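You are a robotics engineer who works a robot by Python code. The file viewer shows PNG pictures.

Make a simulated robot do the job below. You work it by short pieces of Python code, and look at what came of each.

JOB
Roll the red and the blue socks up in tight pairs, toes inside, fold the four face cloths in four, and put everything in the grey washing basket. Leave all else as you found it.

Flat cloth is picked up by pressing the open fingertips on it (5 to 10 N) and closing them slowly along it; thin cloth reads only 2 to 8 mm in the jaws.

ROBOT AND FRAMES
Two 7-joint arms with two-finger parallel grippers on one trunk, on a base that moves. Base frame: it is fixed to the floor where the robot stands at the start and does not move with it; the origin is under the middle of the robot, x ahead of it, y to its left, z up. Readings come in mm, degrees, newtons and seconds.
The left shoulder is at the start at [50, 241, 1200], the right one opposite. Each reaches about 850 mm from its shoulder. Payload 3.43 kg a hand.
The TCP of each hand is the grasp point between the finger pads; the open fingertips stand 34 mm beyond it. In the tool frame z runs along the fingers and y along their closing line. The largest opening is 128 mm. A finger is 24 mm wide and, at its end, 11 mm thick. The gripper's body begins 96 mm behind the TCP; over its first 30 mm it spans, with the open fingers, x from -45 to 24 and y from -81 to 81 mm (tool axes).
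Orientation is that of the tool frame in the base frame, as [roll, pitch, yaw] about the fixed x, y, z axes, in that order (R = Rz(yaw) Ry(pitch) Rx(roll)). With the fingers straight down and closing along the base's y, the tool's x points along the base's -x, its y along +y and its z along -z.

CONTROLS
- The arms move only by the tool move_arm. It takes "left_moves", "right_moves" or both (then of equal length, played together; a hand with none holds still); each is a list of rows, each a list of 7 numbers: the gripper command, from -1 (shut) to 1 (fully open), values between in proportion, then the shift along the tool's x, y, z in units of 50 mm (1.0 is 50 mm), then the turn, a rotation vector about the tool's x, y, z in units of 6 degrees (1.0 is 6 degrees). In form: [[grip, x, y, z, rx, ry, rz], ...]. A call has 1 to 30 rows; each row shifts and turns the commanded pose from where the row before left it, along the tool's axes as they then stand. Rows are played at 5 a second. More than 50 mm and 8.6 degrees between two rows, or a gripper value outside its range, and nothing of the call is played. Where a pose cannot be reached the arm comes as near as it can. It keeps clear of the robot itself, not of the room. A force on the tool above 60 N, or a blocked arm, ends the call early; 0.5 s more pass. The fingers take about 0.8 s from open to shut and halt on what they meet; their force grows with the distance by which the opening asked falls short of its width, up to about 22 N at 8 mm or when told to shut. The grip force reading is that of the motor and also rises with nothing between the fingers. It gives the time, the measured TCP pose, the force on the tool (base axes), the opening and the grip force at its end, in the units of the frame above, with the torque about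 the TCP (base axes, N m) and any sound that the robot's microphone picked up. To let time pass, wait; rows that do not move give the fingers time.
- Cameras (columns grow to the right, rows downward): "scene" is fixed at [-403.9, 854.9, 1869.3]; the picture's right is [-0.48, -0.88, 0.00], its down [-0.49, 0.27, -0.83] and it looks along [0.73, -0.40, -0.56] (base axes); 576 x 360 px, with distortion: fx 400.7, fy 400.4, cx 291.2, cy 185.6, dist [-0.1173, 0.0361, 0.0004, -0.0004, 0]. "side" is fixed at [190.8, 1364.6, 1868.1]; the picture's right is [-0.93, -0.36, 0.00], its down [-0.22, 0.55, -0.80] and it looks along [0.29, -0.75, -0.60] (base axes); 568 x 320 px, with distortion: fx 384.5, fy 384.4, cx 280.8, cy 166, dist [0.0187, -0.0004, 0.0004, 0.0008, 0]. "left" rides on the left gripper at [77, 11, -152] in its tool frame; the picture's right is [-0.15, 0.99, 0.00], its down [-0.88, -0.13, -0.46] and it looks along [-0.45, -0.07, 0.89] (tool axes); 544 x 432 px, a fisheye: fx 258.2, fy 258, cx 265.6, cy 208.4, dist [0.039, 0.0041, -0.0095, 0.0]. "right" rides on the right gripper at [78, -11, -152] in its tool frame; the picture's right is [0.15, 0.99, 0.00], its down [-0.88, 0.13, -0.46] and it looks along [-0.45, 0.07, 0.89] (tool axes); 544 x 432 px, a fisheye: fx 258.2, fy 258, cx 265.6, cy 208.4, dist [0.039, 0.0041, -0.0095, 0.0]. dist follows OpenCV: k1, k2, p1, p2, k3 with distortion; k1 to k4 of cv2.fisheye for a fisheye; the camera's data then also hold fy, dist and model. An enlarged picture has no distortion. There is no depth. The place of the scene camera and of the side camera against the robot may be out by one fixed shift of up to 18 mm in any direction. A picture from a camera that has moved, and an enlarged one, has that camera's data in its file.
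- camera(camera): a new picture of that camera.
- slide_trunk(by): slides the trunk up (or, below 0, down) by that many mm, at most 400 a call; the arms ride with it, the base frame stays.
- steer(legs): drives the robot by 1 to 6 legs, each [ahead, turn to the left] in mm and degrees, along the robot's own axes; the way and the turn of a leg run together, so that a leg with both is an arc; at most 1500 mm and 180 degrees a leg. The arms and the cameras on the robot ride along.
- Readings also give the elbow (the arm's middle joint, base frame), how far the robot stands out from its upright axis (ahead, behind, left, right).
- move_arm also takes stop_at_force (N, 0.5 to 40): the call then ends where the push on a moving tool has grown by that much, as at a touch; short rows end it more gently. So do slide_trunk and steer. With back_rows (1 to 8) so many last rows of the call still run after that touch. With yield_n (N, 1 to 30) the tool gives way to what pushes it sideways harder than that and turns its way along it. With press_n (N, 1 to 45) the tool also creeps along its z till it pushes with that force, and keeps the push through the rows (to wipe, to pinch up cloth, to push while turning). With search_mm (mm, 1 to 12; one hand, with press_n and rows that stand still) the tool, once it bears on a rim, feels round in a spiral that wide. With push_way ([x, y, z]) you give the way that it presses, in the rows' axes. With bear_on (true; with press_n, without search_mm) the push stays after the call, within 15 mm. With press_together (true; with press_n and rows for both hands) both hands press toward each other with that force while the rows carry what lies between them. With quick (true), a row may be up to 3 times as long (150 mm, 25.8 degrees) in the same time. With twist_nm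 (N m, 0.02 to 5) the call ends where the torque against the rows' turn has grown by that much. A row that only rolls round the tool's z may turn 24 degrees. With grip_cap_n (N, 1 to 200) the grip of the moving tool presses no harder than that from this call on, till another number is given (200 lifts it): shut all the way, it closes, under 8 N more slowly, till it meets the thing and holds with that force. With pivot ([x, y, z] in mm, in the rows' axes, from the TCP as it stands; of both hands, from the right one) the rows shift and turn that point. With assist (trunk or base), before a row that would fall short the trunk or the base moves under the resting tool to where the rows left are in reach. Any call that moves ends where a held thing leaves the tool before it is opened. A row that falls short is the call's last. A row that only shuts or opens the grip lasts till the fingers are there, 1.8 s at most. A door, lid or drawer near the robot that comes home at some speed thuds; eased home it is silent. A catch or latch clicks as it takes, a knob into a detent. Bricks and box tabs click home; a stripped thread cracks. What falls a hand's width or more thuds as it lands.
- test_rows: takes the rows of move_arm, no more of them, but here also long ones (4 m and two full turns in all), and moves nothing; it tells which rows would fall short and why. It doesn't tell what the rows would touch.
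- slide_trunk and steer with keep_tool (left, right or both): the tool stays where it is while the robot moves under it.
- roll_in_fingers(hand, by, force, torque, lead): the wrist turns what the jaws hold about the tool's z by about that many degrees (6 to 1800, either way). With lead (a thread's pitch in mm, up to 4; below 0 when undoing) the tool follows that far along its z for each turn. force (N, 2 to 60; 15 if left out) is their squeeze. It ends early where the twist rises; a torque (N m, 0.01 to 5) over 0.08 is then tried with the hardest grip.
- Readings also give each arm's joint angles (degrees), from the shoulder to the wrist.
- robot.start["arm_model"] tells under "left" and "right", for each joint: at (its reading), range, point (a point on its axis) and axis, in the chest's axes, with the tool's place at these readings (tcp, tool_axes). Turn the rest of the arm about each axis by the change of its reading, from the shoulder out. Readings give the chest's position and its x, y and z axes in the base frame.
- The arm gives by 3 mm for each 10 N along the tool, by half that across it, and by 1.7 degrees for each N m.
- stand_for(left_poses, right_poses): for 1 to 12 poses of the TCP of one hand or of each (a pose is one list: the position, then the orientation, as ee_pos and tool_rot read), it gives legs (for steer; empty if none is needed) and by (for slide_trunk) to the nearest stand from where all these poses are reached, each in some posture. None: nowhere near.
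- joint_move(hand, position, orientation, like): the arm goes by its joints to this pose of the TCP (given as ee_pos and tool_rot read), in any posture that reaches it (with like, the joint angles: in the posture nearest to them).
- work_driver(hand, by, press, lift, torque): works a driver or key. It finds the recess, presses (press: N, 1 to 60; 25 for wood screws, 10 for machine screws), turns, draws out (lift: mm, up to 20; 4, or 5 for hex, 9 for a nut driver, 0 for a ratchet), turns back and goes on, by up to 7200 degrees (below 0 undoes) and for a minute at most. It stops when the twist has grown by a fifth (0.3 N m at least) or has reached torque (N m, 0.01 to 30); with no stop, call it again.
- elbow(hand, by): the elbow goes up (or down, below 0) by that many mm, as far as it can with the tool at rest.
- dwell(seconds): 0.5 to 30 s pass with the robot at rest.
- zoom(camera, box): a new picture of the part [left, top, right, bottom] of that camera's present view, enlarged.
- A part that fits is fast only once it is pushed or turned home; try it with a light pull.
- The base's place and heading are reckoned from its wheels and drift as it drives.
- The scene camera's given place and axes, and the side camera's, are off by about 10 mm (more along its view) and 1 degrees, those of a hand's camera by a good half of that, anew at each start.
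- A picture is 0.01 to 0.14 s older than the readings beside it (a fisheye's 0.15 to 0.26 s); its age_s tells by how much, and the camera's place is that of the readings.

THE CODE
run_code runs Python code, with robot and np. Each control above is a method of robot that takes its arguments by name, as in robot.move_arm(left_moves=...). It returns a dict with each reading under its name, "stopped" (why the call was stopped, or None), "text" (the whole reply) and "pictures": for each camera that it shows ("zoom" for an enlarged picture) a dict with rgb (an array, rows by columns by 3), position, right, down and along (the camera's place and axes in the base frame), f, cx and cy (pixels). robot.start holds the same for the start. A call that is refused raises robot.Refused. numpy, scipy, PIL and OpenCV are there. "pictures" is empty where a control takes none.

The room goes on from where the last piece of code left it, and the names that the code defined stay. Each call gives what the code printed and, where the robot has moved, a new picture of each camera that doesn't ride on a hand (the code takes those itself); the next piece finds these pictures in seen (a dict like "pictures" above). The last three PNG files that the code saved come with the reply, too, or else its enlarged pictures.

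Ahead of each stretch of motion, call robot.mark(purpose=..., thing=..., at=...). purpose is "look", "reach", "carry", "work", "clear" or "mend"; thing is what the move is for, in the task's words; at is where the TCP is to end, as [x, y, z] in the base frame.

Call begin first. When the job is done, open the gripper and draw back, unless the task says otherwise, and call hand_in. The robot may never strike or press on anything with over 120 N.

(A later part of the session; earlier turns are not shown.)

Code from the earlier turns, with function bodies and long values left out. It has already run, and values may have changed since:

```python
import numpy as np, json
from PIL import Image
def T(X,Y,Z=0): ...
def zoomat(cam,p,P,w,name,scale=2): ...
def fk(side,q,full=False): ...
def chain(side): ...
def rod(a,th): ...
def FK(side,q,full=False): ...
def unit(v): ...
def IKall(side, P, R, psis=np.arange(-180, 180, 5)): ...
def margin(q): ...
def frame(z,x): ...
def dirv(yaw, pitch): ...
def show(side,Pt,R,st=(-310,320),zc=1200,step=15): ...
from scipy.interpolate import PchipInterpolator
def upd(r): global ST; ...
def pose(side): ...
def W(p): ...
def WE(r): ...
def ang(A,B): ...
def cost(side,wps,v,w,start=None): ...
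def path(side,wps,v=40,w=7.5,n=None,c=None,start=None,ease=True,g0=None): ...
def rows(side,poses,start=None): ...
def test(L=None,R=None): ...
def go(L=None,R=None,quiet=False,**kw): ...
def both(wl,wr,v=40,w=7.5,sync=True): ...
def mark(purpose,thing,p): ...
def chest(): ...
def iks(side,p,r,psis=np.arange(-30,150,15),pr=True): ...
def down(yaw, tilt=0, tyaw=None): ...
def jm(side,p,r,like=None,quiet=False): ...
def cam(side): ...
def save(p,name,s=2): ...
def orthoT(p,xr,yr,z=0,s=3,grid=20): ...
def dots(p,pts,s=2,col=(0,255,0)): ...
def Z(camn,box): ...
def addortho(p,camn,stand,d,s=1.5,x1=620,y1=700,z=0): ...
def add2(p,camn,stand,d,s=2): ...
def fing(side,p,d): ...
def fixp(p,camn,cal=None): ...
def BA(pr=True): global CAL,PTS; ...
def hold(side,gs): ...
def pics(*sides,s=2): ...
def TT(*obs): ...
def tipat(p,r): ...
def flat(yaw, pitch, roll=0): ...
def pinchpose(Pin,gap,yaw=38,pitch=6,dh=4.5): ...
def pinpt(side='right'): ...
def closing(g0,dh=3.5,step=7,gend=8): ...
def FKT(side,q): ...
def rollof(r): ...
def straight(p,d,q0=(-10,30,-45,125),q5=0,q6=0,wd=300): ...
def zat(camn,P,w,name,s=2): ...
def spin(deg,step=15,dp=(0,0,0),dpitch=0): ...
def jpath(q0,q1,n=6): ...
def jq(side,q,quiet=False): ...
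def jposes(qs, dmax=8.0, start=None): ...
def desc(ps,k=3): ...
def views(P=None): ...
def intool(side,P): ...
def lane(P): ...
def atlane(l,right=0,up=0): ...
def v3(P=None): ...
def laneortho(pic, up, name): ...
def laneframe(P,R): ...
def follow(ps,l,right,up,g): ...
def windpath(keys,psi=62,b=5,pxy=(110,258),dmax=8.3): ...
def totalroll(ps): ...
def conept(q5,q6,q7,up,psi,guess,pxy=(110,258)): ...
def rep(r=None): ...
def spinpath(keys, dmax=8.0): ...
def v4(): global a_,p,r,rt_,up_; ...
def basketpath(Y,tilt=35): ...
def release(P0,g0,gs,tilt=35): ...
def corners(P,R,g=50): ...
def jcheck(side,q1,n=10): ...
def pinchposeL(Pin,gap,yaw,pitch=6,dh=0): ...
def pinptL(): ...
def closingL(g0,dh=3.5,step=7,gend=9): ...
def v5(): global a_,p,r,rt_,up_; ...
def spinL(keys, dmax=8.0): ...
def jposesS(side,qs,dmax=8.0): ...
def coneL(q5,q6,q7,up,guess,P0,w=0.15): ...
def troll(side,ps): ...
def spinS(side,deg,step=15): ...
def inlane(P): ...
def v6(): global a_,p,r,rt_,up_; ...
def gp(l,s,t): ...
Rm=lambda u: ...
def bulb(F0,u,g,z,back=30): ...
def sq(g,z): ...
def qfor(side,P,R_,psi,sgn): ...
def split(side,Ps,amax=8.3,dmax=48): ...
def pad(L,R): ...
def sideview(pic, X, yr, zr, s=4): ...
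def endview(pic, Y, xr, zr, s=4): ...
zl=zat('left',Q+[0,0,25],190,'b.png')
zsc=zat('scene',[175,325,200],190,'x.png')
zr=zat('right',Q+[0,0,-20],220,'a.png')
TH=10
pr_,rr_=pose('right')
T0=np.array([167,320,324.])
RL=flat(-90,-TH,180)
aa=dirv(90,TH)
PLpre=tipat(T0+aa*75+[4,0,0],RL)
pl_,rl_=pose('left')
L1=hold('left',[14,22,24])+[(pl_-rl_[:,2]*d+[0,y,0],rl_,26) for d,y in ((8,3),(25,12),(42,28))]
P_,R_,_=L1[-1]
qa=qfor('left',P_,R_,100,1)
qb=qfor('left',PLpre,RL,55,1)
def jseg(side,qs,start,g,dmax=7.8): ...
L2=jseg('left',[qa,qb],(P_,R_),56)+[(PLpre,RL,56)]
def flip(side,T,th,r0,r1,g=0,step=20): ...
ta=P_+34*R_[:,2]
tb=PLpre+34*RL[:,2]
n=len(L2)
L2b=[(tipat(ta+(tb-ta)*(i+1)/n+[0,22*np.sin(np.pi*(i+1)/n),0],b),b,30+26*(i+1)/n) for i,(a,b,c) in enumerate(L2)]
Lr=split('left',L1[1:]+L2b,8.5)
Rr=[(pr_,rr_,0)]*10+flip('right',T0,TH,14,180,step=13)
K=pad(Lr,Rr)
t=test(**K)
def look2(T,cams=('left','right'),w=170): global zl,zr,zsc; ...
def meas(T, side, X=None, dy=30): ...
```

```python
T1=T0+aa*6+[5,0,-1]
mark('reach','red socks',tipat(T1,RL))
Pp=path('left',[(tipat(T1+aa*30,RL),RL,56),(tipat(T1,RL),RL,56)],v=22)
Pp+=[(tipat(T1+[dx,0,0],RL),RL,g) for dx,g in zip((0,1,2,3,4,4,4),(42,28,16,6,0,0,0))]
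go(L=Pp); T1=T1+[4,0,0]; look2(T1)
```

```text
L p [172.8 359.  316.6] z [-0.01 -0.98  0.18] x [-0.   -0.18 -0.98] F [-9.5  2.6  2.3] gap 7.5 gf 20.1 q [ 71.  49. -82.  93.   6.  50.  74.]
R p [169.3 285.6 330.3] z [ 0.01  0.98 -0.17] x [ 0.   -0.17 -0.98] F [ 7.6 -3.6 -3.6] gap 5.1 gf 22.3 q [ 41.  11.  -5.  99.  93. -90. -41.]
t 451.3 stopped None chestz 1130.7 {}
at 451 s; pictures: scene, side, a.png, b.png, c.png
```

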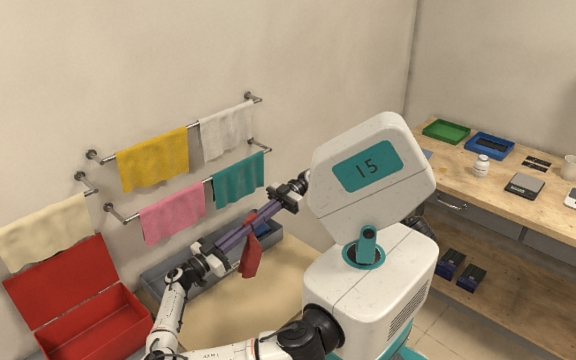

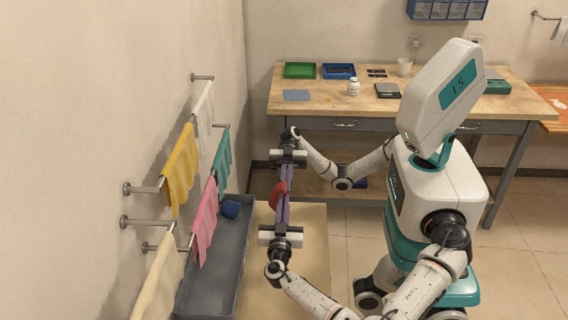

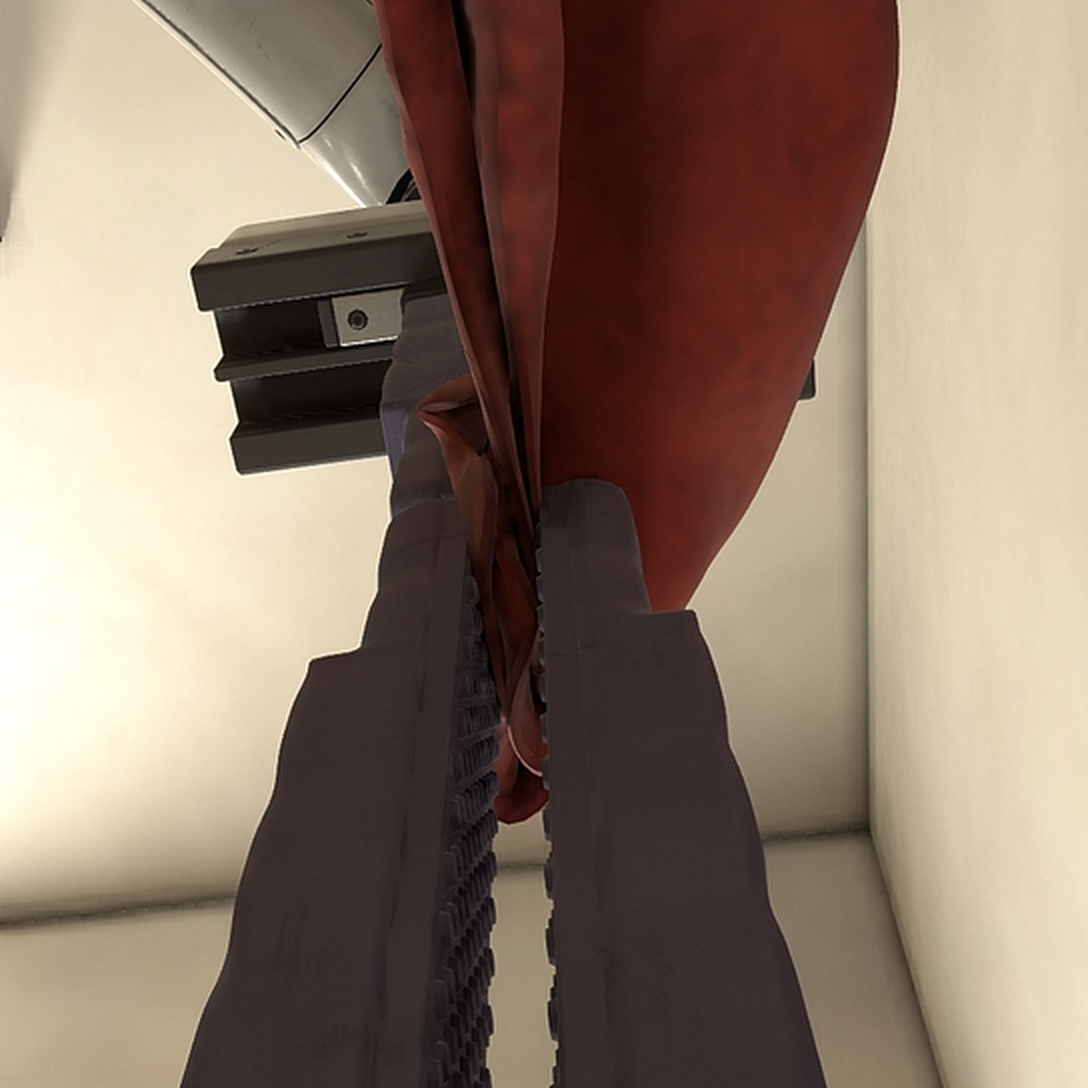

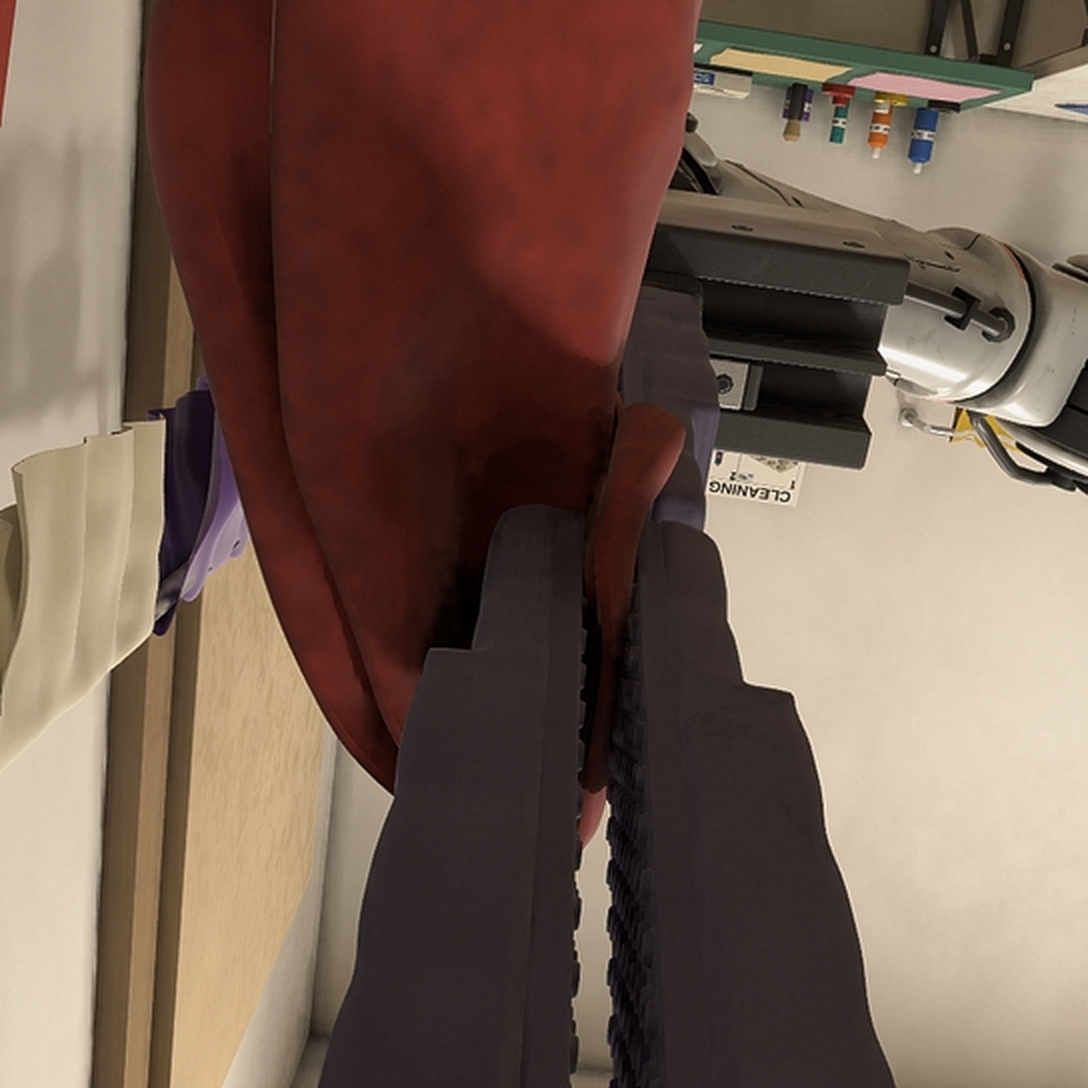

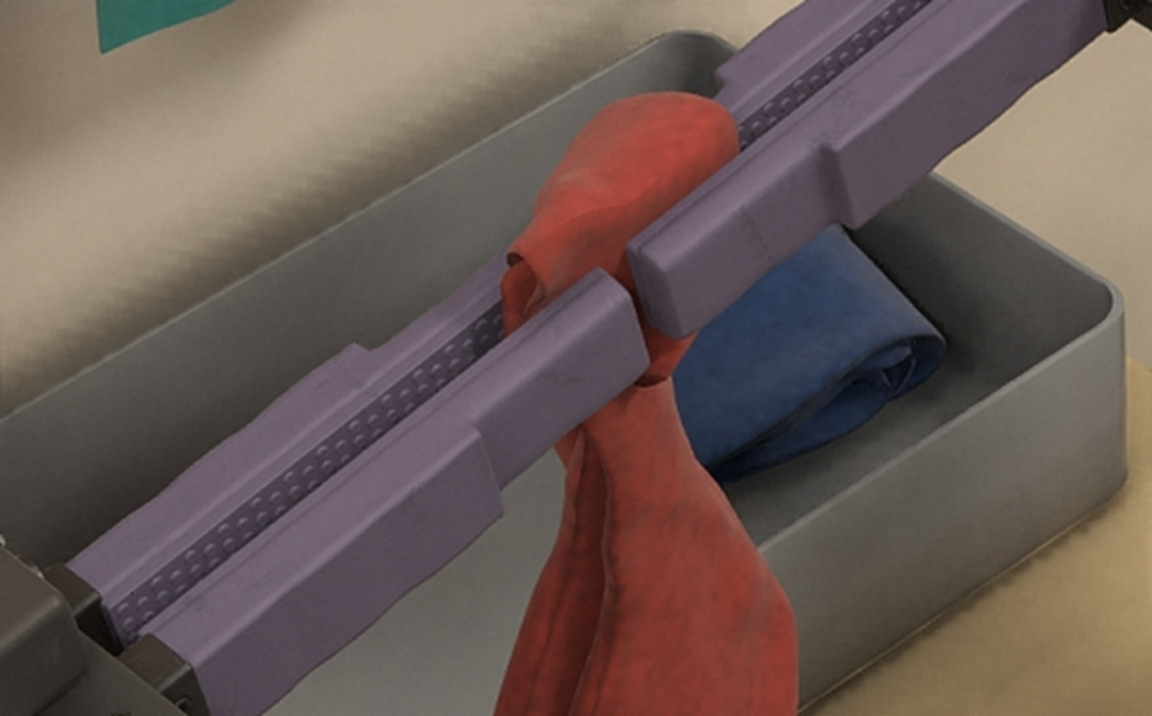

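```python
def HR(side,th,r): return flat(90,th,r) if side=='right' else flat(-90,-th,r)
def swap(giver,TB,th0,th1,TB1,gopen,out=68,gnext=60,r_end=None):
    # giver lets go and rolls back, the other hand makes its half turn (tips TB -> TB1)
    taker='left' if giver=='right' else 'right'; sg=-1 if giver=='right' else 1
    pg,rg=pose(giver); tg=pg+34*rg[:,2]; pt,rt=pose(taker)
    a0,a1=(180,0) if giver=='right' else (0,180); b0,b1=(0,180) if taker=='right' else (180,0)
    if r_end is not None: b1=r_end
    A=[(pg+[dx,0,0],rg,gopen) for dx in(-1,-2.5,-3,-3)]
    A+=[(pg+[-3,0,0]-rg[:,2]*d,rg,gopen) for d in (out*.12,out*.38,out*.68,out*.9)]
    B=[(pt,rt,0)]*len(A)
    n=13; w=np.ones(n); w[0]=w[-1]=.5; u=np.cumsum(w)/w.sum(); tg0=A[-1][0]+34*rg[:,2]; tt0=pt+34*rt[:,2]
    tg1=np.array(TB1)+sg*dirv(90,th1)*(out+8)+[4,0,0]
    for x in u:
        th=th0+(th1-th0)*x
        Ra=HR(giver,th0,a0+(a1-a0)*x) if th0==th1 else HR(giver,th,a0+(a1-a0)*x); A.append((tipat(tg0+(tg1-tg0)*min(1,2*x),Ra),Ra,gopen+(gnext-gopen)*x))
        Rb=HR(taker,th,b0+(b1-b0)*x); B.append((tipat(tt0+(np.array(TB1)-tt0)*x,Rb),Rb,0))
    return dict(R=A,L=B) if giver=='right' else dict(L=A,R=B)
T1=np.array([172,330,322.])
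K=swap('right',T1,10,10,T1,14,out=72)
t=test(**K)
if 'every row' in t:
    mark('work','red socks',K['L'][-1][0]); go(**K); look2(T1); meas(T1,'right',dy=35); zat('right',T1,170,'b.png'); zat('left',T1,170,'a.png')
```

```text
test 21 rows: every row is in reach
L p [175.5 364.4 315.8] z [ 0.01 -0.98  0.17] x [0.01 0.17 0.98] F [-4.   1.5  1.9] gap 7.1 gf 19.6 q [ 43.  38. -39.  93. -35.  55. -77.]
R p [175.2 218.9 341.8] z [-0.01  0.99 -0.17] x [0.   0.17 0.99] F [ 3.3 -2.4 -2.6] gap 60.9 gf 0.1 q [ 44.  28. -10.  94. 110. -86. 134.]
t 456.2 stopped None chestz 1131.9 {}
at 456 s; pictures: scene, side, d.png, b.png, a.png
```

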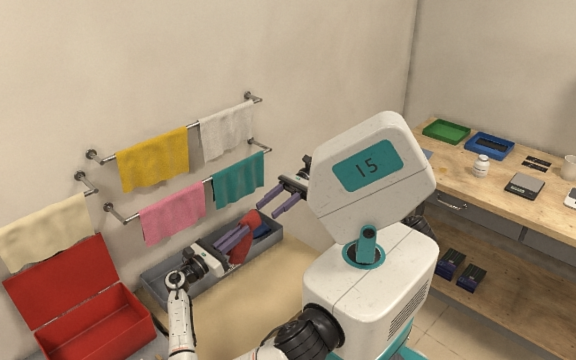

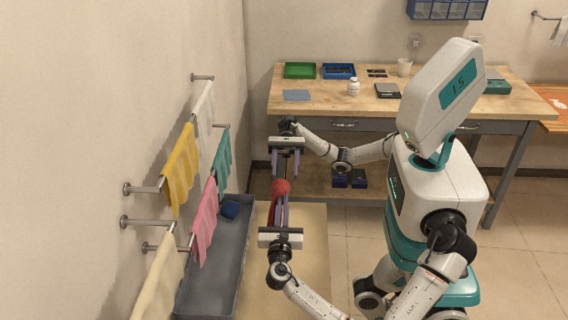

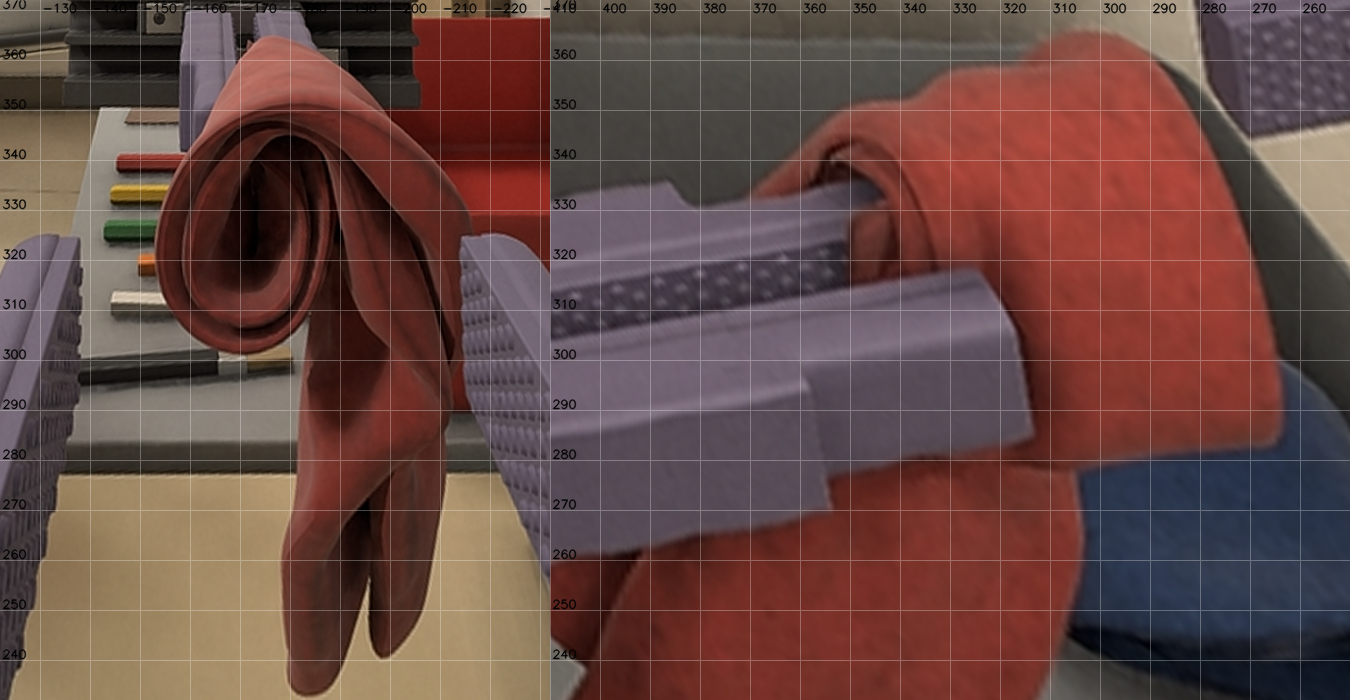

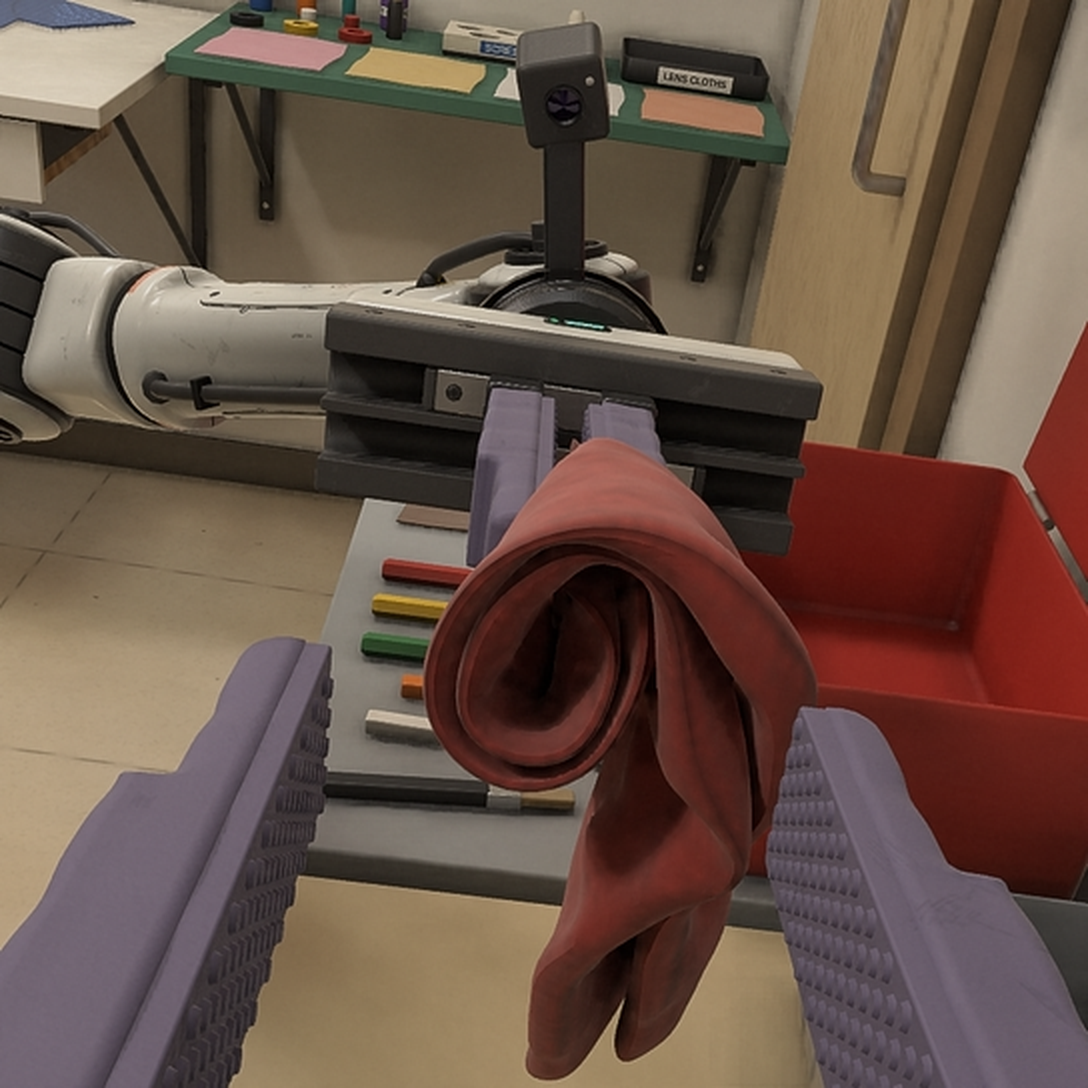

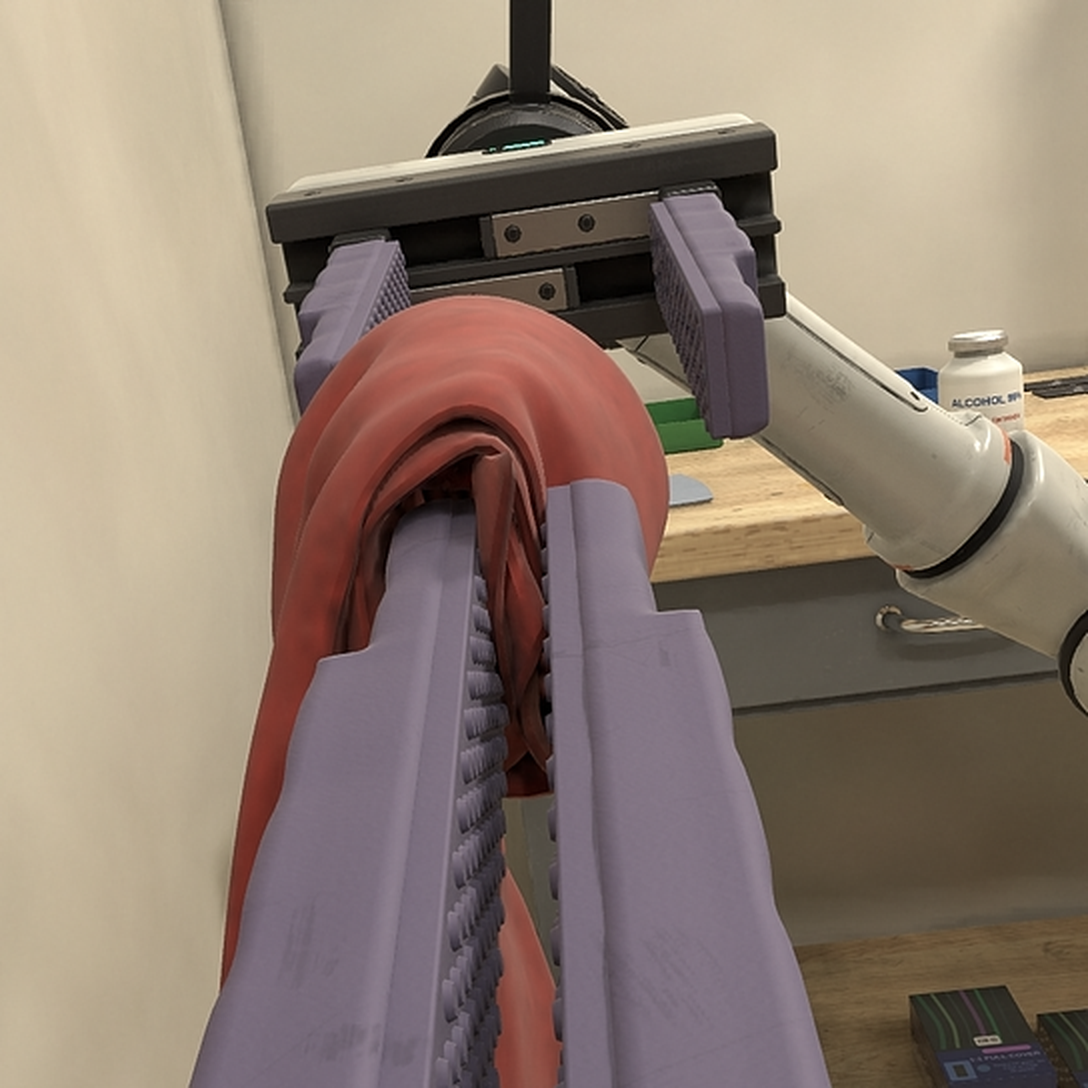

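```python
zs=zat('scene',T1+[0,10,-70],170,'a.png'); Image.fromarray(sideview(zs,192,(250,450),(130,380),4)).save('b.png'); zat('side',T1+[0,0,-60],90,'c.png');
```

```text
at 456 s; pictures: a.png, b.png, c.png
```

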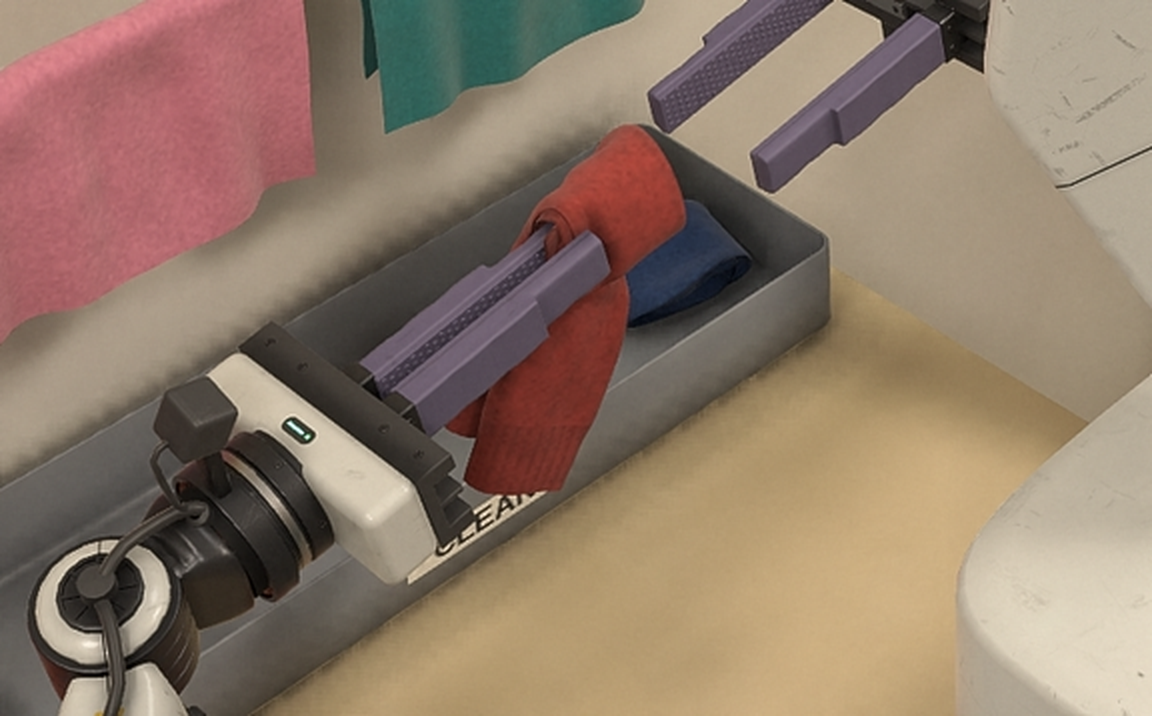

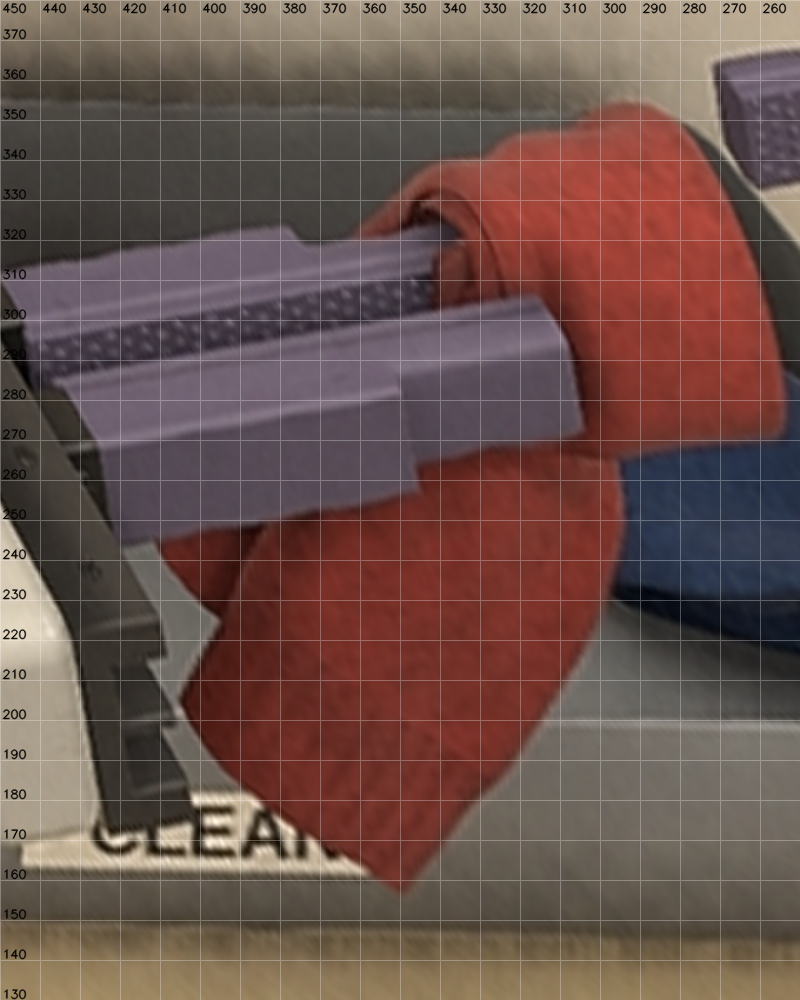

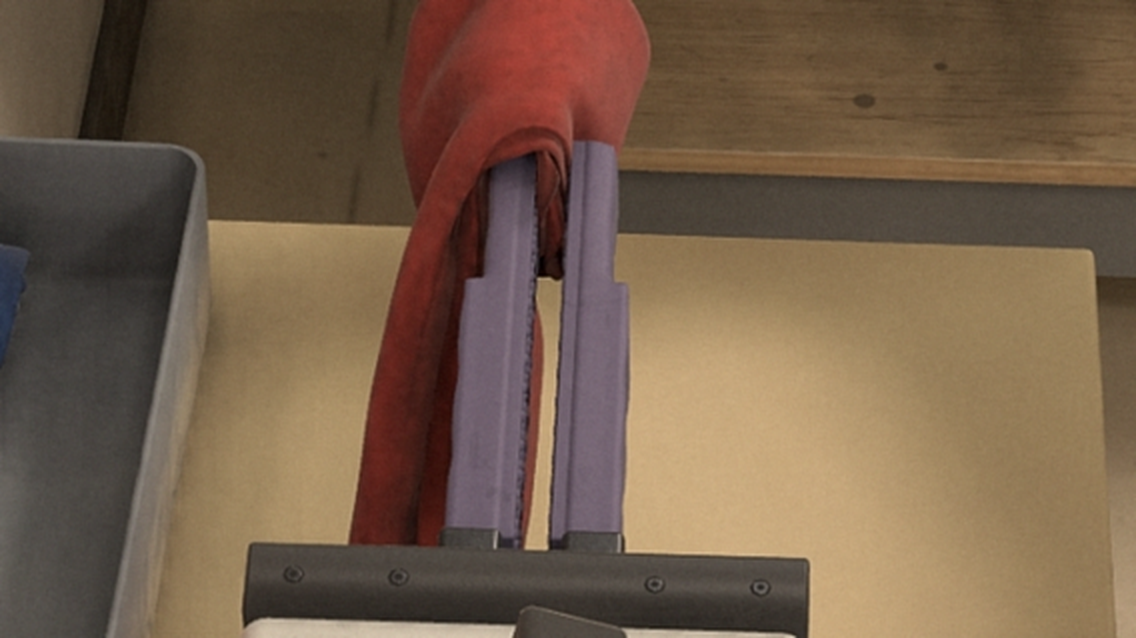

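```python
R2=flat(90,-2,0); T2=np.array([183,321,319.]); a2=dirv(90,-2)
mark('reach','red socks',tipat(T2,R2))
Pp=path('right',[(tipat(T2-a2*48,R2),R2,80),(tipat(T2,R2),R2,80)],v=18,w=6)
go(R=Pp,quiet=True); zat('right',T2,190,'x.png')
Pp=[(tipat(T2+[dx,0,0],R2),R2,g) for dx,g in zip((0,-1,-2,-3,-3,-3,-3,-3),(62,46,32,20,8,0,0,0))]
go(R=Pp); T2=T2+[-3,0,0]; look2(T2)
```

```text
L p [176.3 365.  315.8] z [ 0.02 -0.98  0.17] x [0.01 0.17 0.98] F [-1.8  2.4  1.5] gap 7.1 gf 19.9 q [ 43.  38. -39.  93. -35.  55. -77.]
R p [179.2 286.4 318.4] z [-0.    1.    0.04] x [-0.   -0.04  1.  ] F [ 1.7 -3.8 -2.9] gap 11.2 gf 19.2 q [ 36.  17. -12.  94. 108. -76. 126.]
t 460.6 stopped None chestz 1131.9 {}
at 461 s; pictures: scene, side, a.png, b.png, c.png
```

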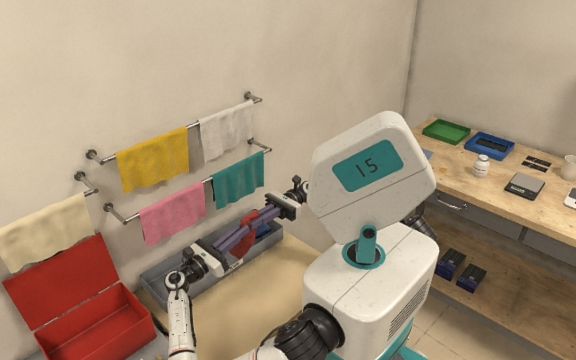

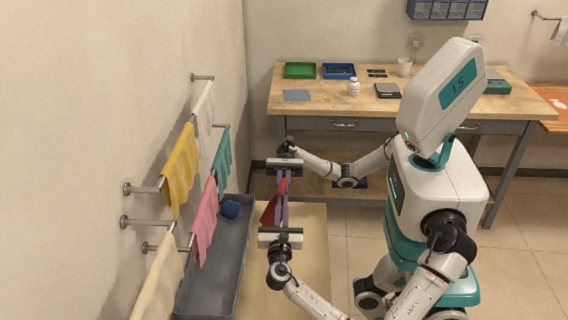

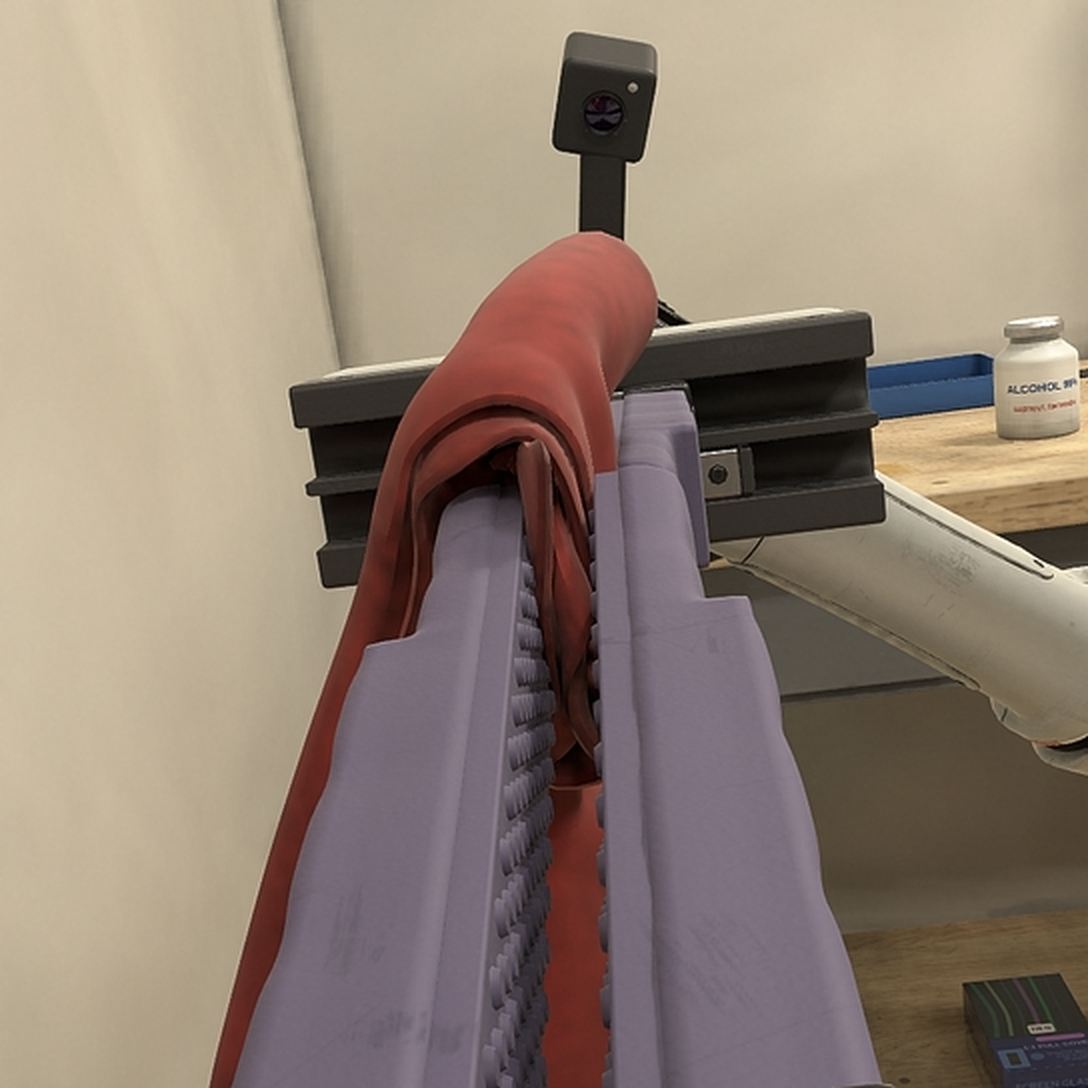

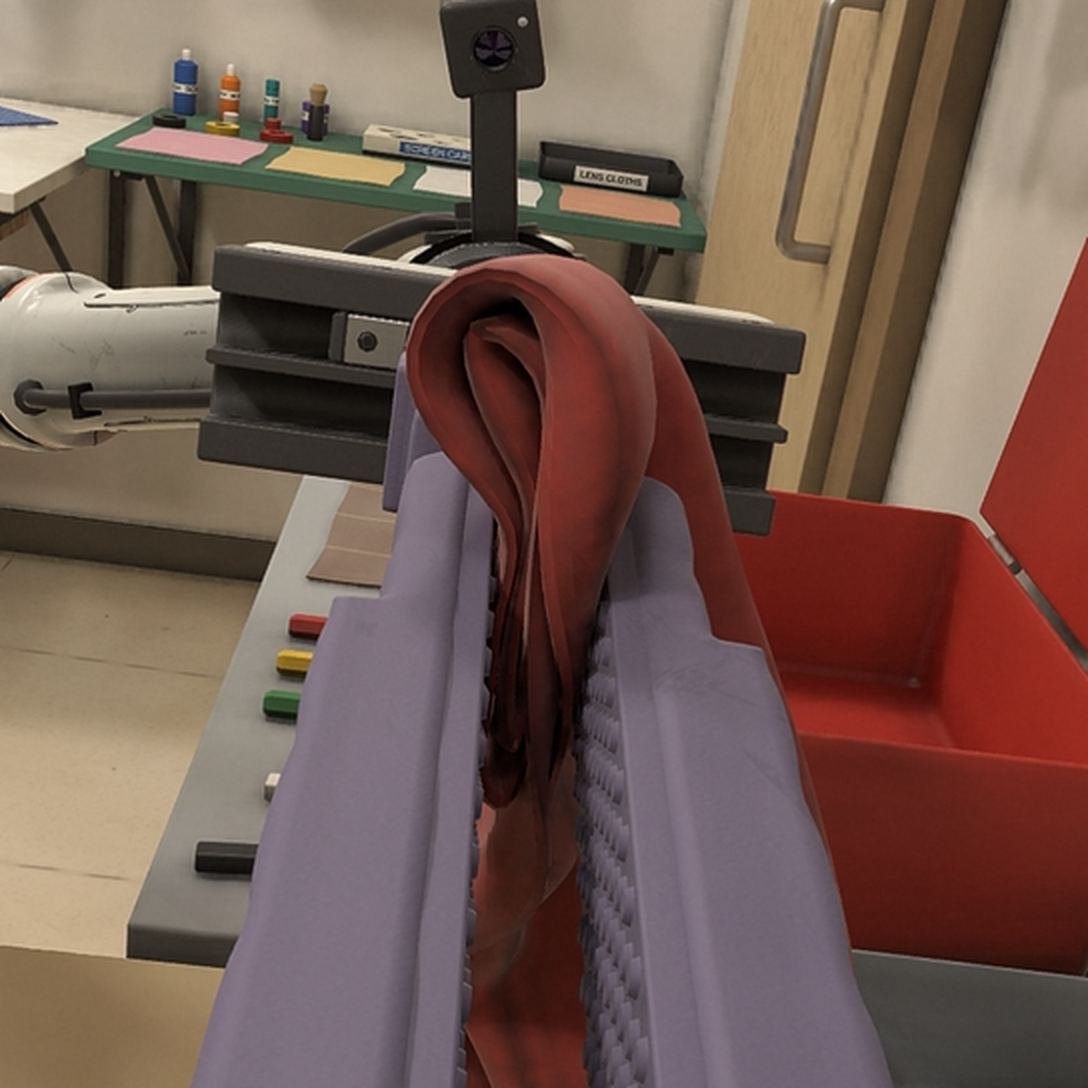

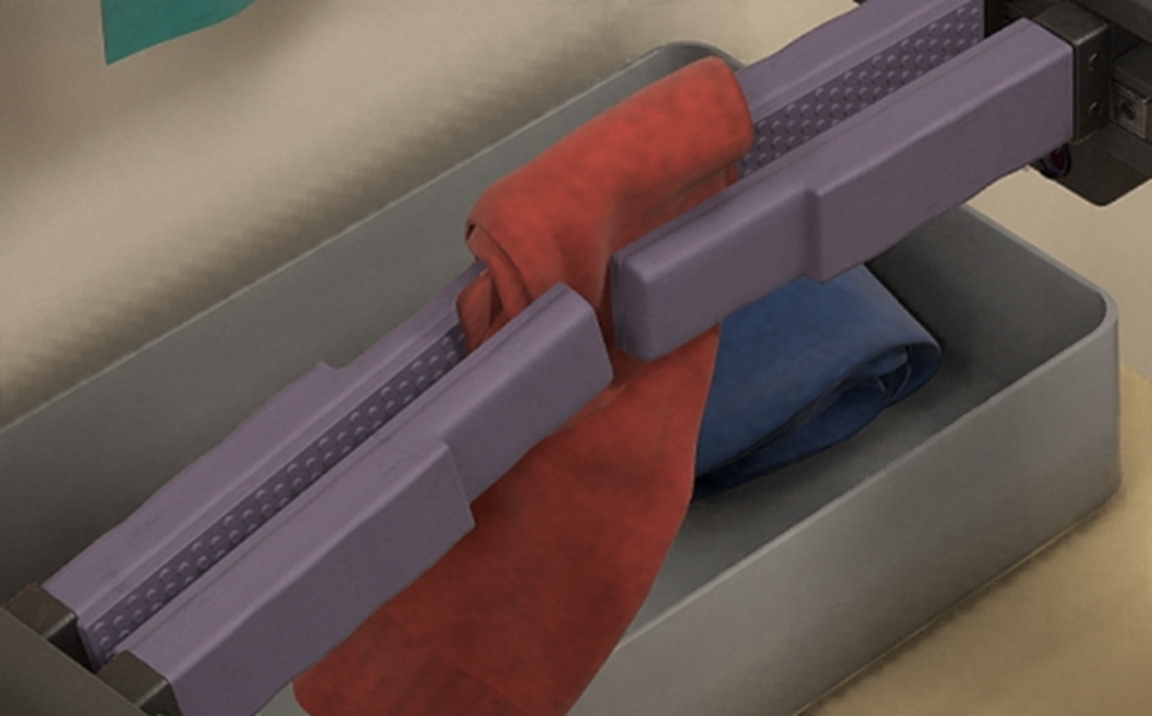

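```python
def swap(giver,th1,TB1,gopen,out=68,gnext=60,r_end=None,n=13):
    taker='left' if giver=='right' else 'right'; sg=-1 if giver=='right' else 1
    pg,rg=pose(giver); pt,rt=pose(taker)
    thg=np.degrees(np.arcsin(rg[2,2]))*sg; tht=-np.degrees(np.arcsin(rt[2,2]))*sg
    a0,a1=(180,0) if giver=='right' else (0,180); b0,b1=(0,180) if taker=='right' else (180,0)
    if r_end is not None: b1=r_end
    A=[(pg+[dx,0,0],rg,gopen) for dx in(-1,-2.5,-3)]
    A+=[(pg+[-3,0,0]-rg[:,2]*d,rg,gopen) for d in (out*.06,out*.22,out*.48,out*.75,out*.95)]
    B=[(pt,rt,0)]*len(A)
    w=np.ones(n); w[0]=w[-1]=.5; u=np.cumsum(w)/w.sum(); tg0=A[-1][0]+34*rg[:,2]; tt0=pt+34*rt[:,2]
    tg1=np.array(TB1)+sg*dirv(90,th1)*(out+8)+[4,0,0]
    for x in u:
        Ra=HR(giver,thg+(th1-thg)*x,a0+(a1-a0)*x); A.append((tipat(tg0+(tg1-tg0)*x,Ra),Ra,gopen+(gnext-gopen)*x))
        Rb=HR(taker,tht+(th1-tht)*x,b0+(b1-b0)*x); B.append((tipat(tt0+(np.array(TB1)-tt0)*x,Rb),Rb,0))
    return dict(R=A,L=B) if giver=='right' else dict(L=A,R=B)
def goflip(K):
    try: return go(**K)
    except robot.Refused as e:
        print('refused',e); 
        L=split('left',K['L']); R=split('right',K['R']); print(len(L),len(R)); raise
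T2=np.array([176,318,312.])
K=swap('left',-12,T2,17,out=85,gnext=70,n=23)
t=test(**K); print(len(K['L']))
```

```text
test 31 rows: every row is in reach
31
at 461 s; pictures: scene, side
```

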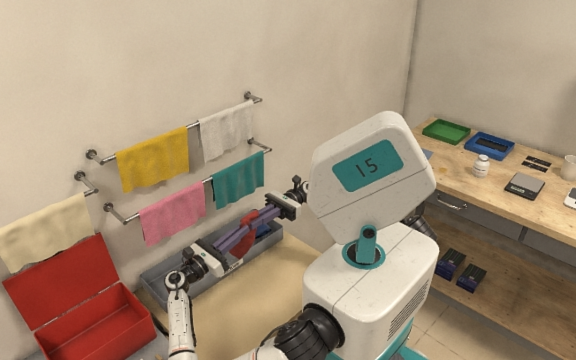

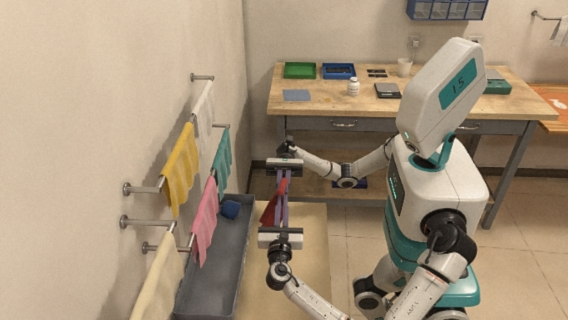

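```python
mark('work','red socks',K['R'][-1][0])
try: go(**swap('left',-12,T2,17,out=85,gnext=70,n=14))
except robot.Refused as e:
    print(e); go(**swap('left',-12,T2,17,out=85,gnext=70,n=22))
meas(T2,'left',dy=40); zat('left',T2,190,'a.png'); zat('scene',T2+[0,10,-40],110,'b.png');
```

```text
row 10 steps farther than a row can; nothing moved
L p [178.6 441.2 339. ] z [-0.   -0.98 -0.21] x [ 0.01  0.21 -0.98] F [-2.5  0.7  1.9] gap 69.0 gf 0.0 q [ 85.  59. -81.  91. -19.  60. 102.]
R p [176.7 284.3 304.8] z [0.01 0.98 0.21] x [ 0.    0.21 -0.98] F [ 4.8 -1.8 -3.9] gap 10.9 gf 18.0 q [ 29.   2.   3.  93. 102. -86. -58.]
t 467.9 stopped None chestz 1131.2 {}
at 468 s; pictures: scene, side, d.png, a.png, b.png
```

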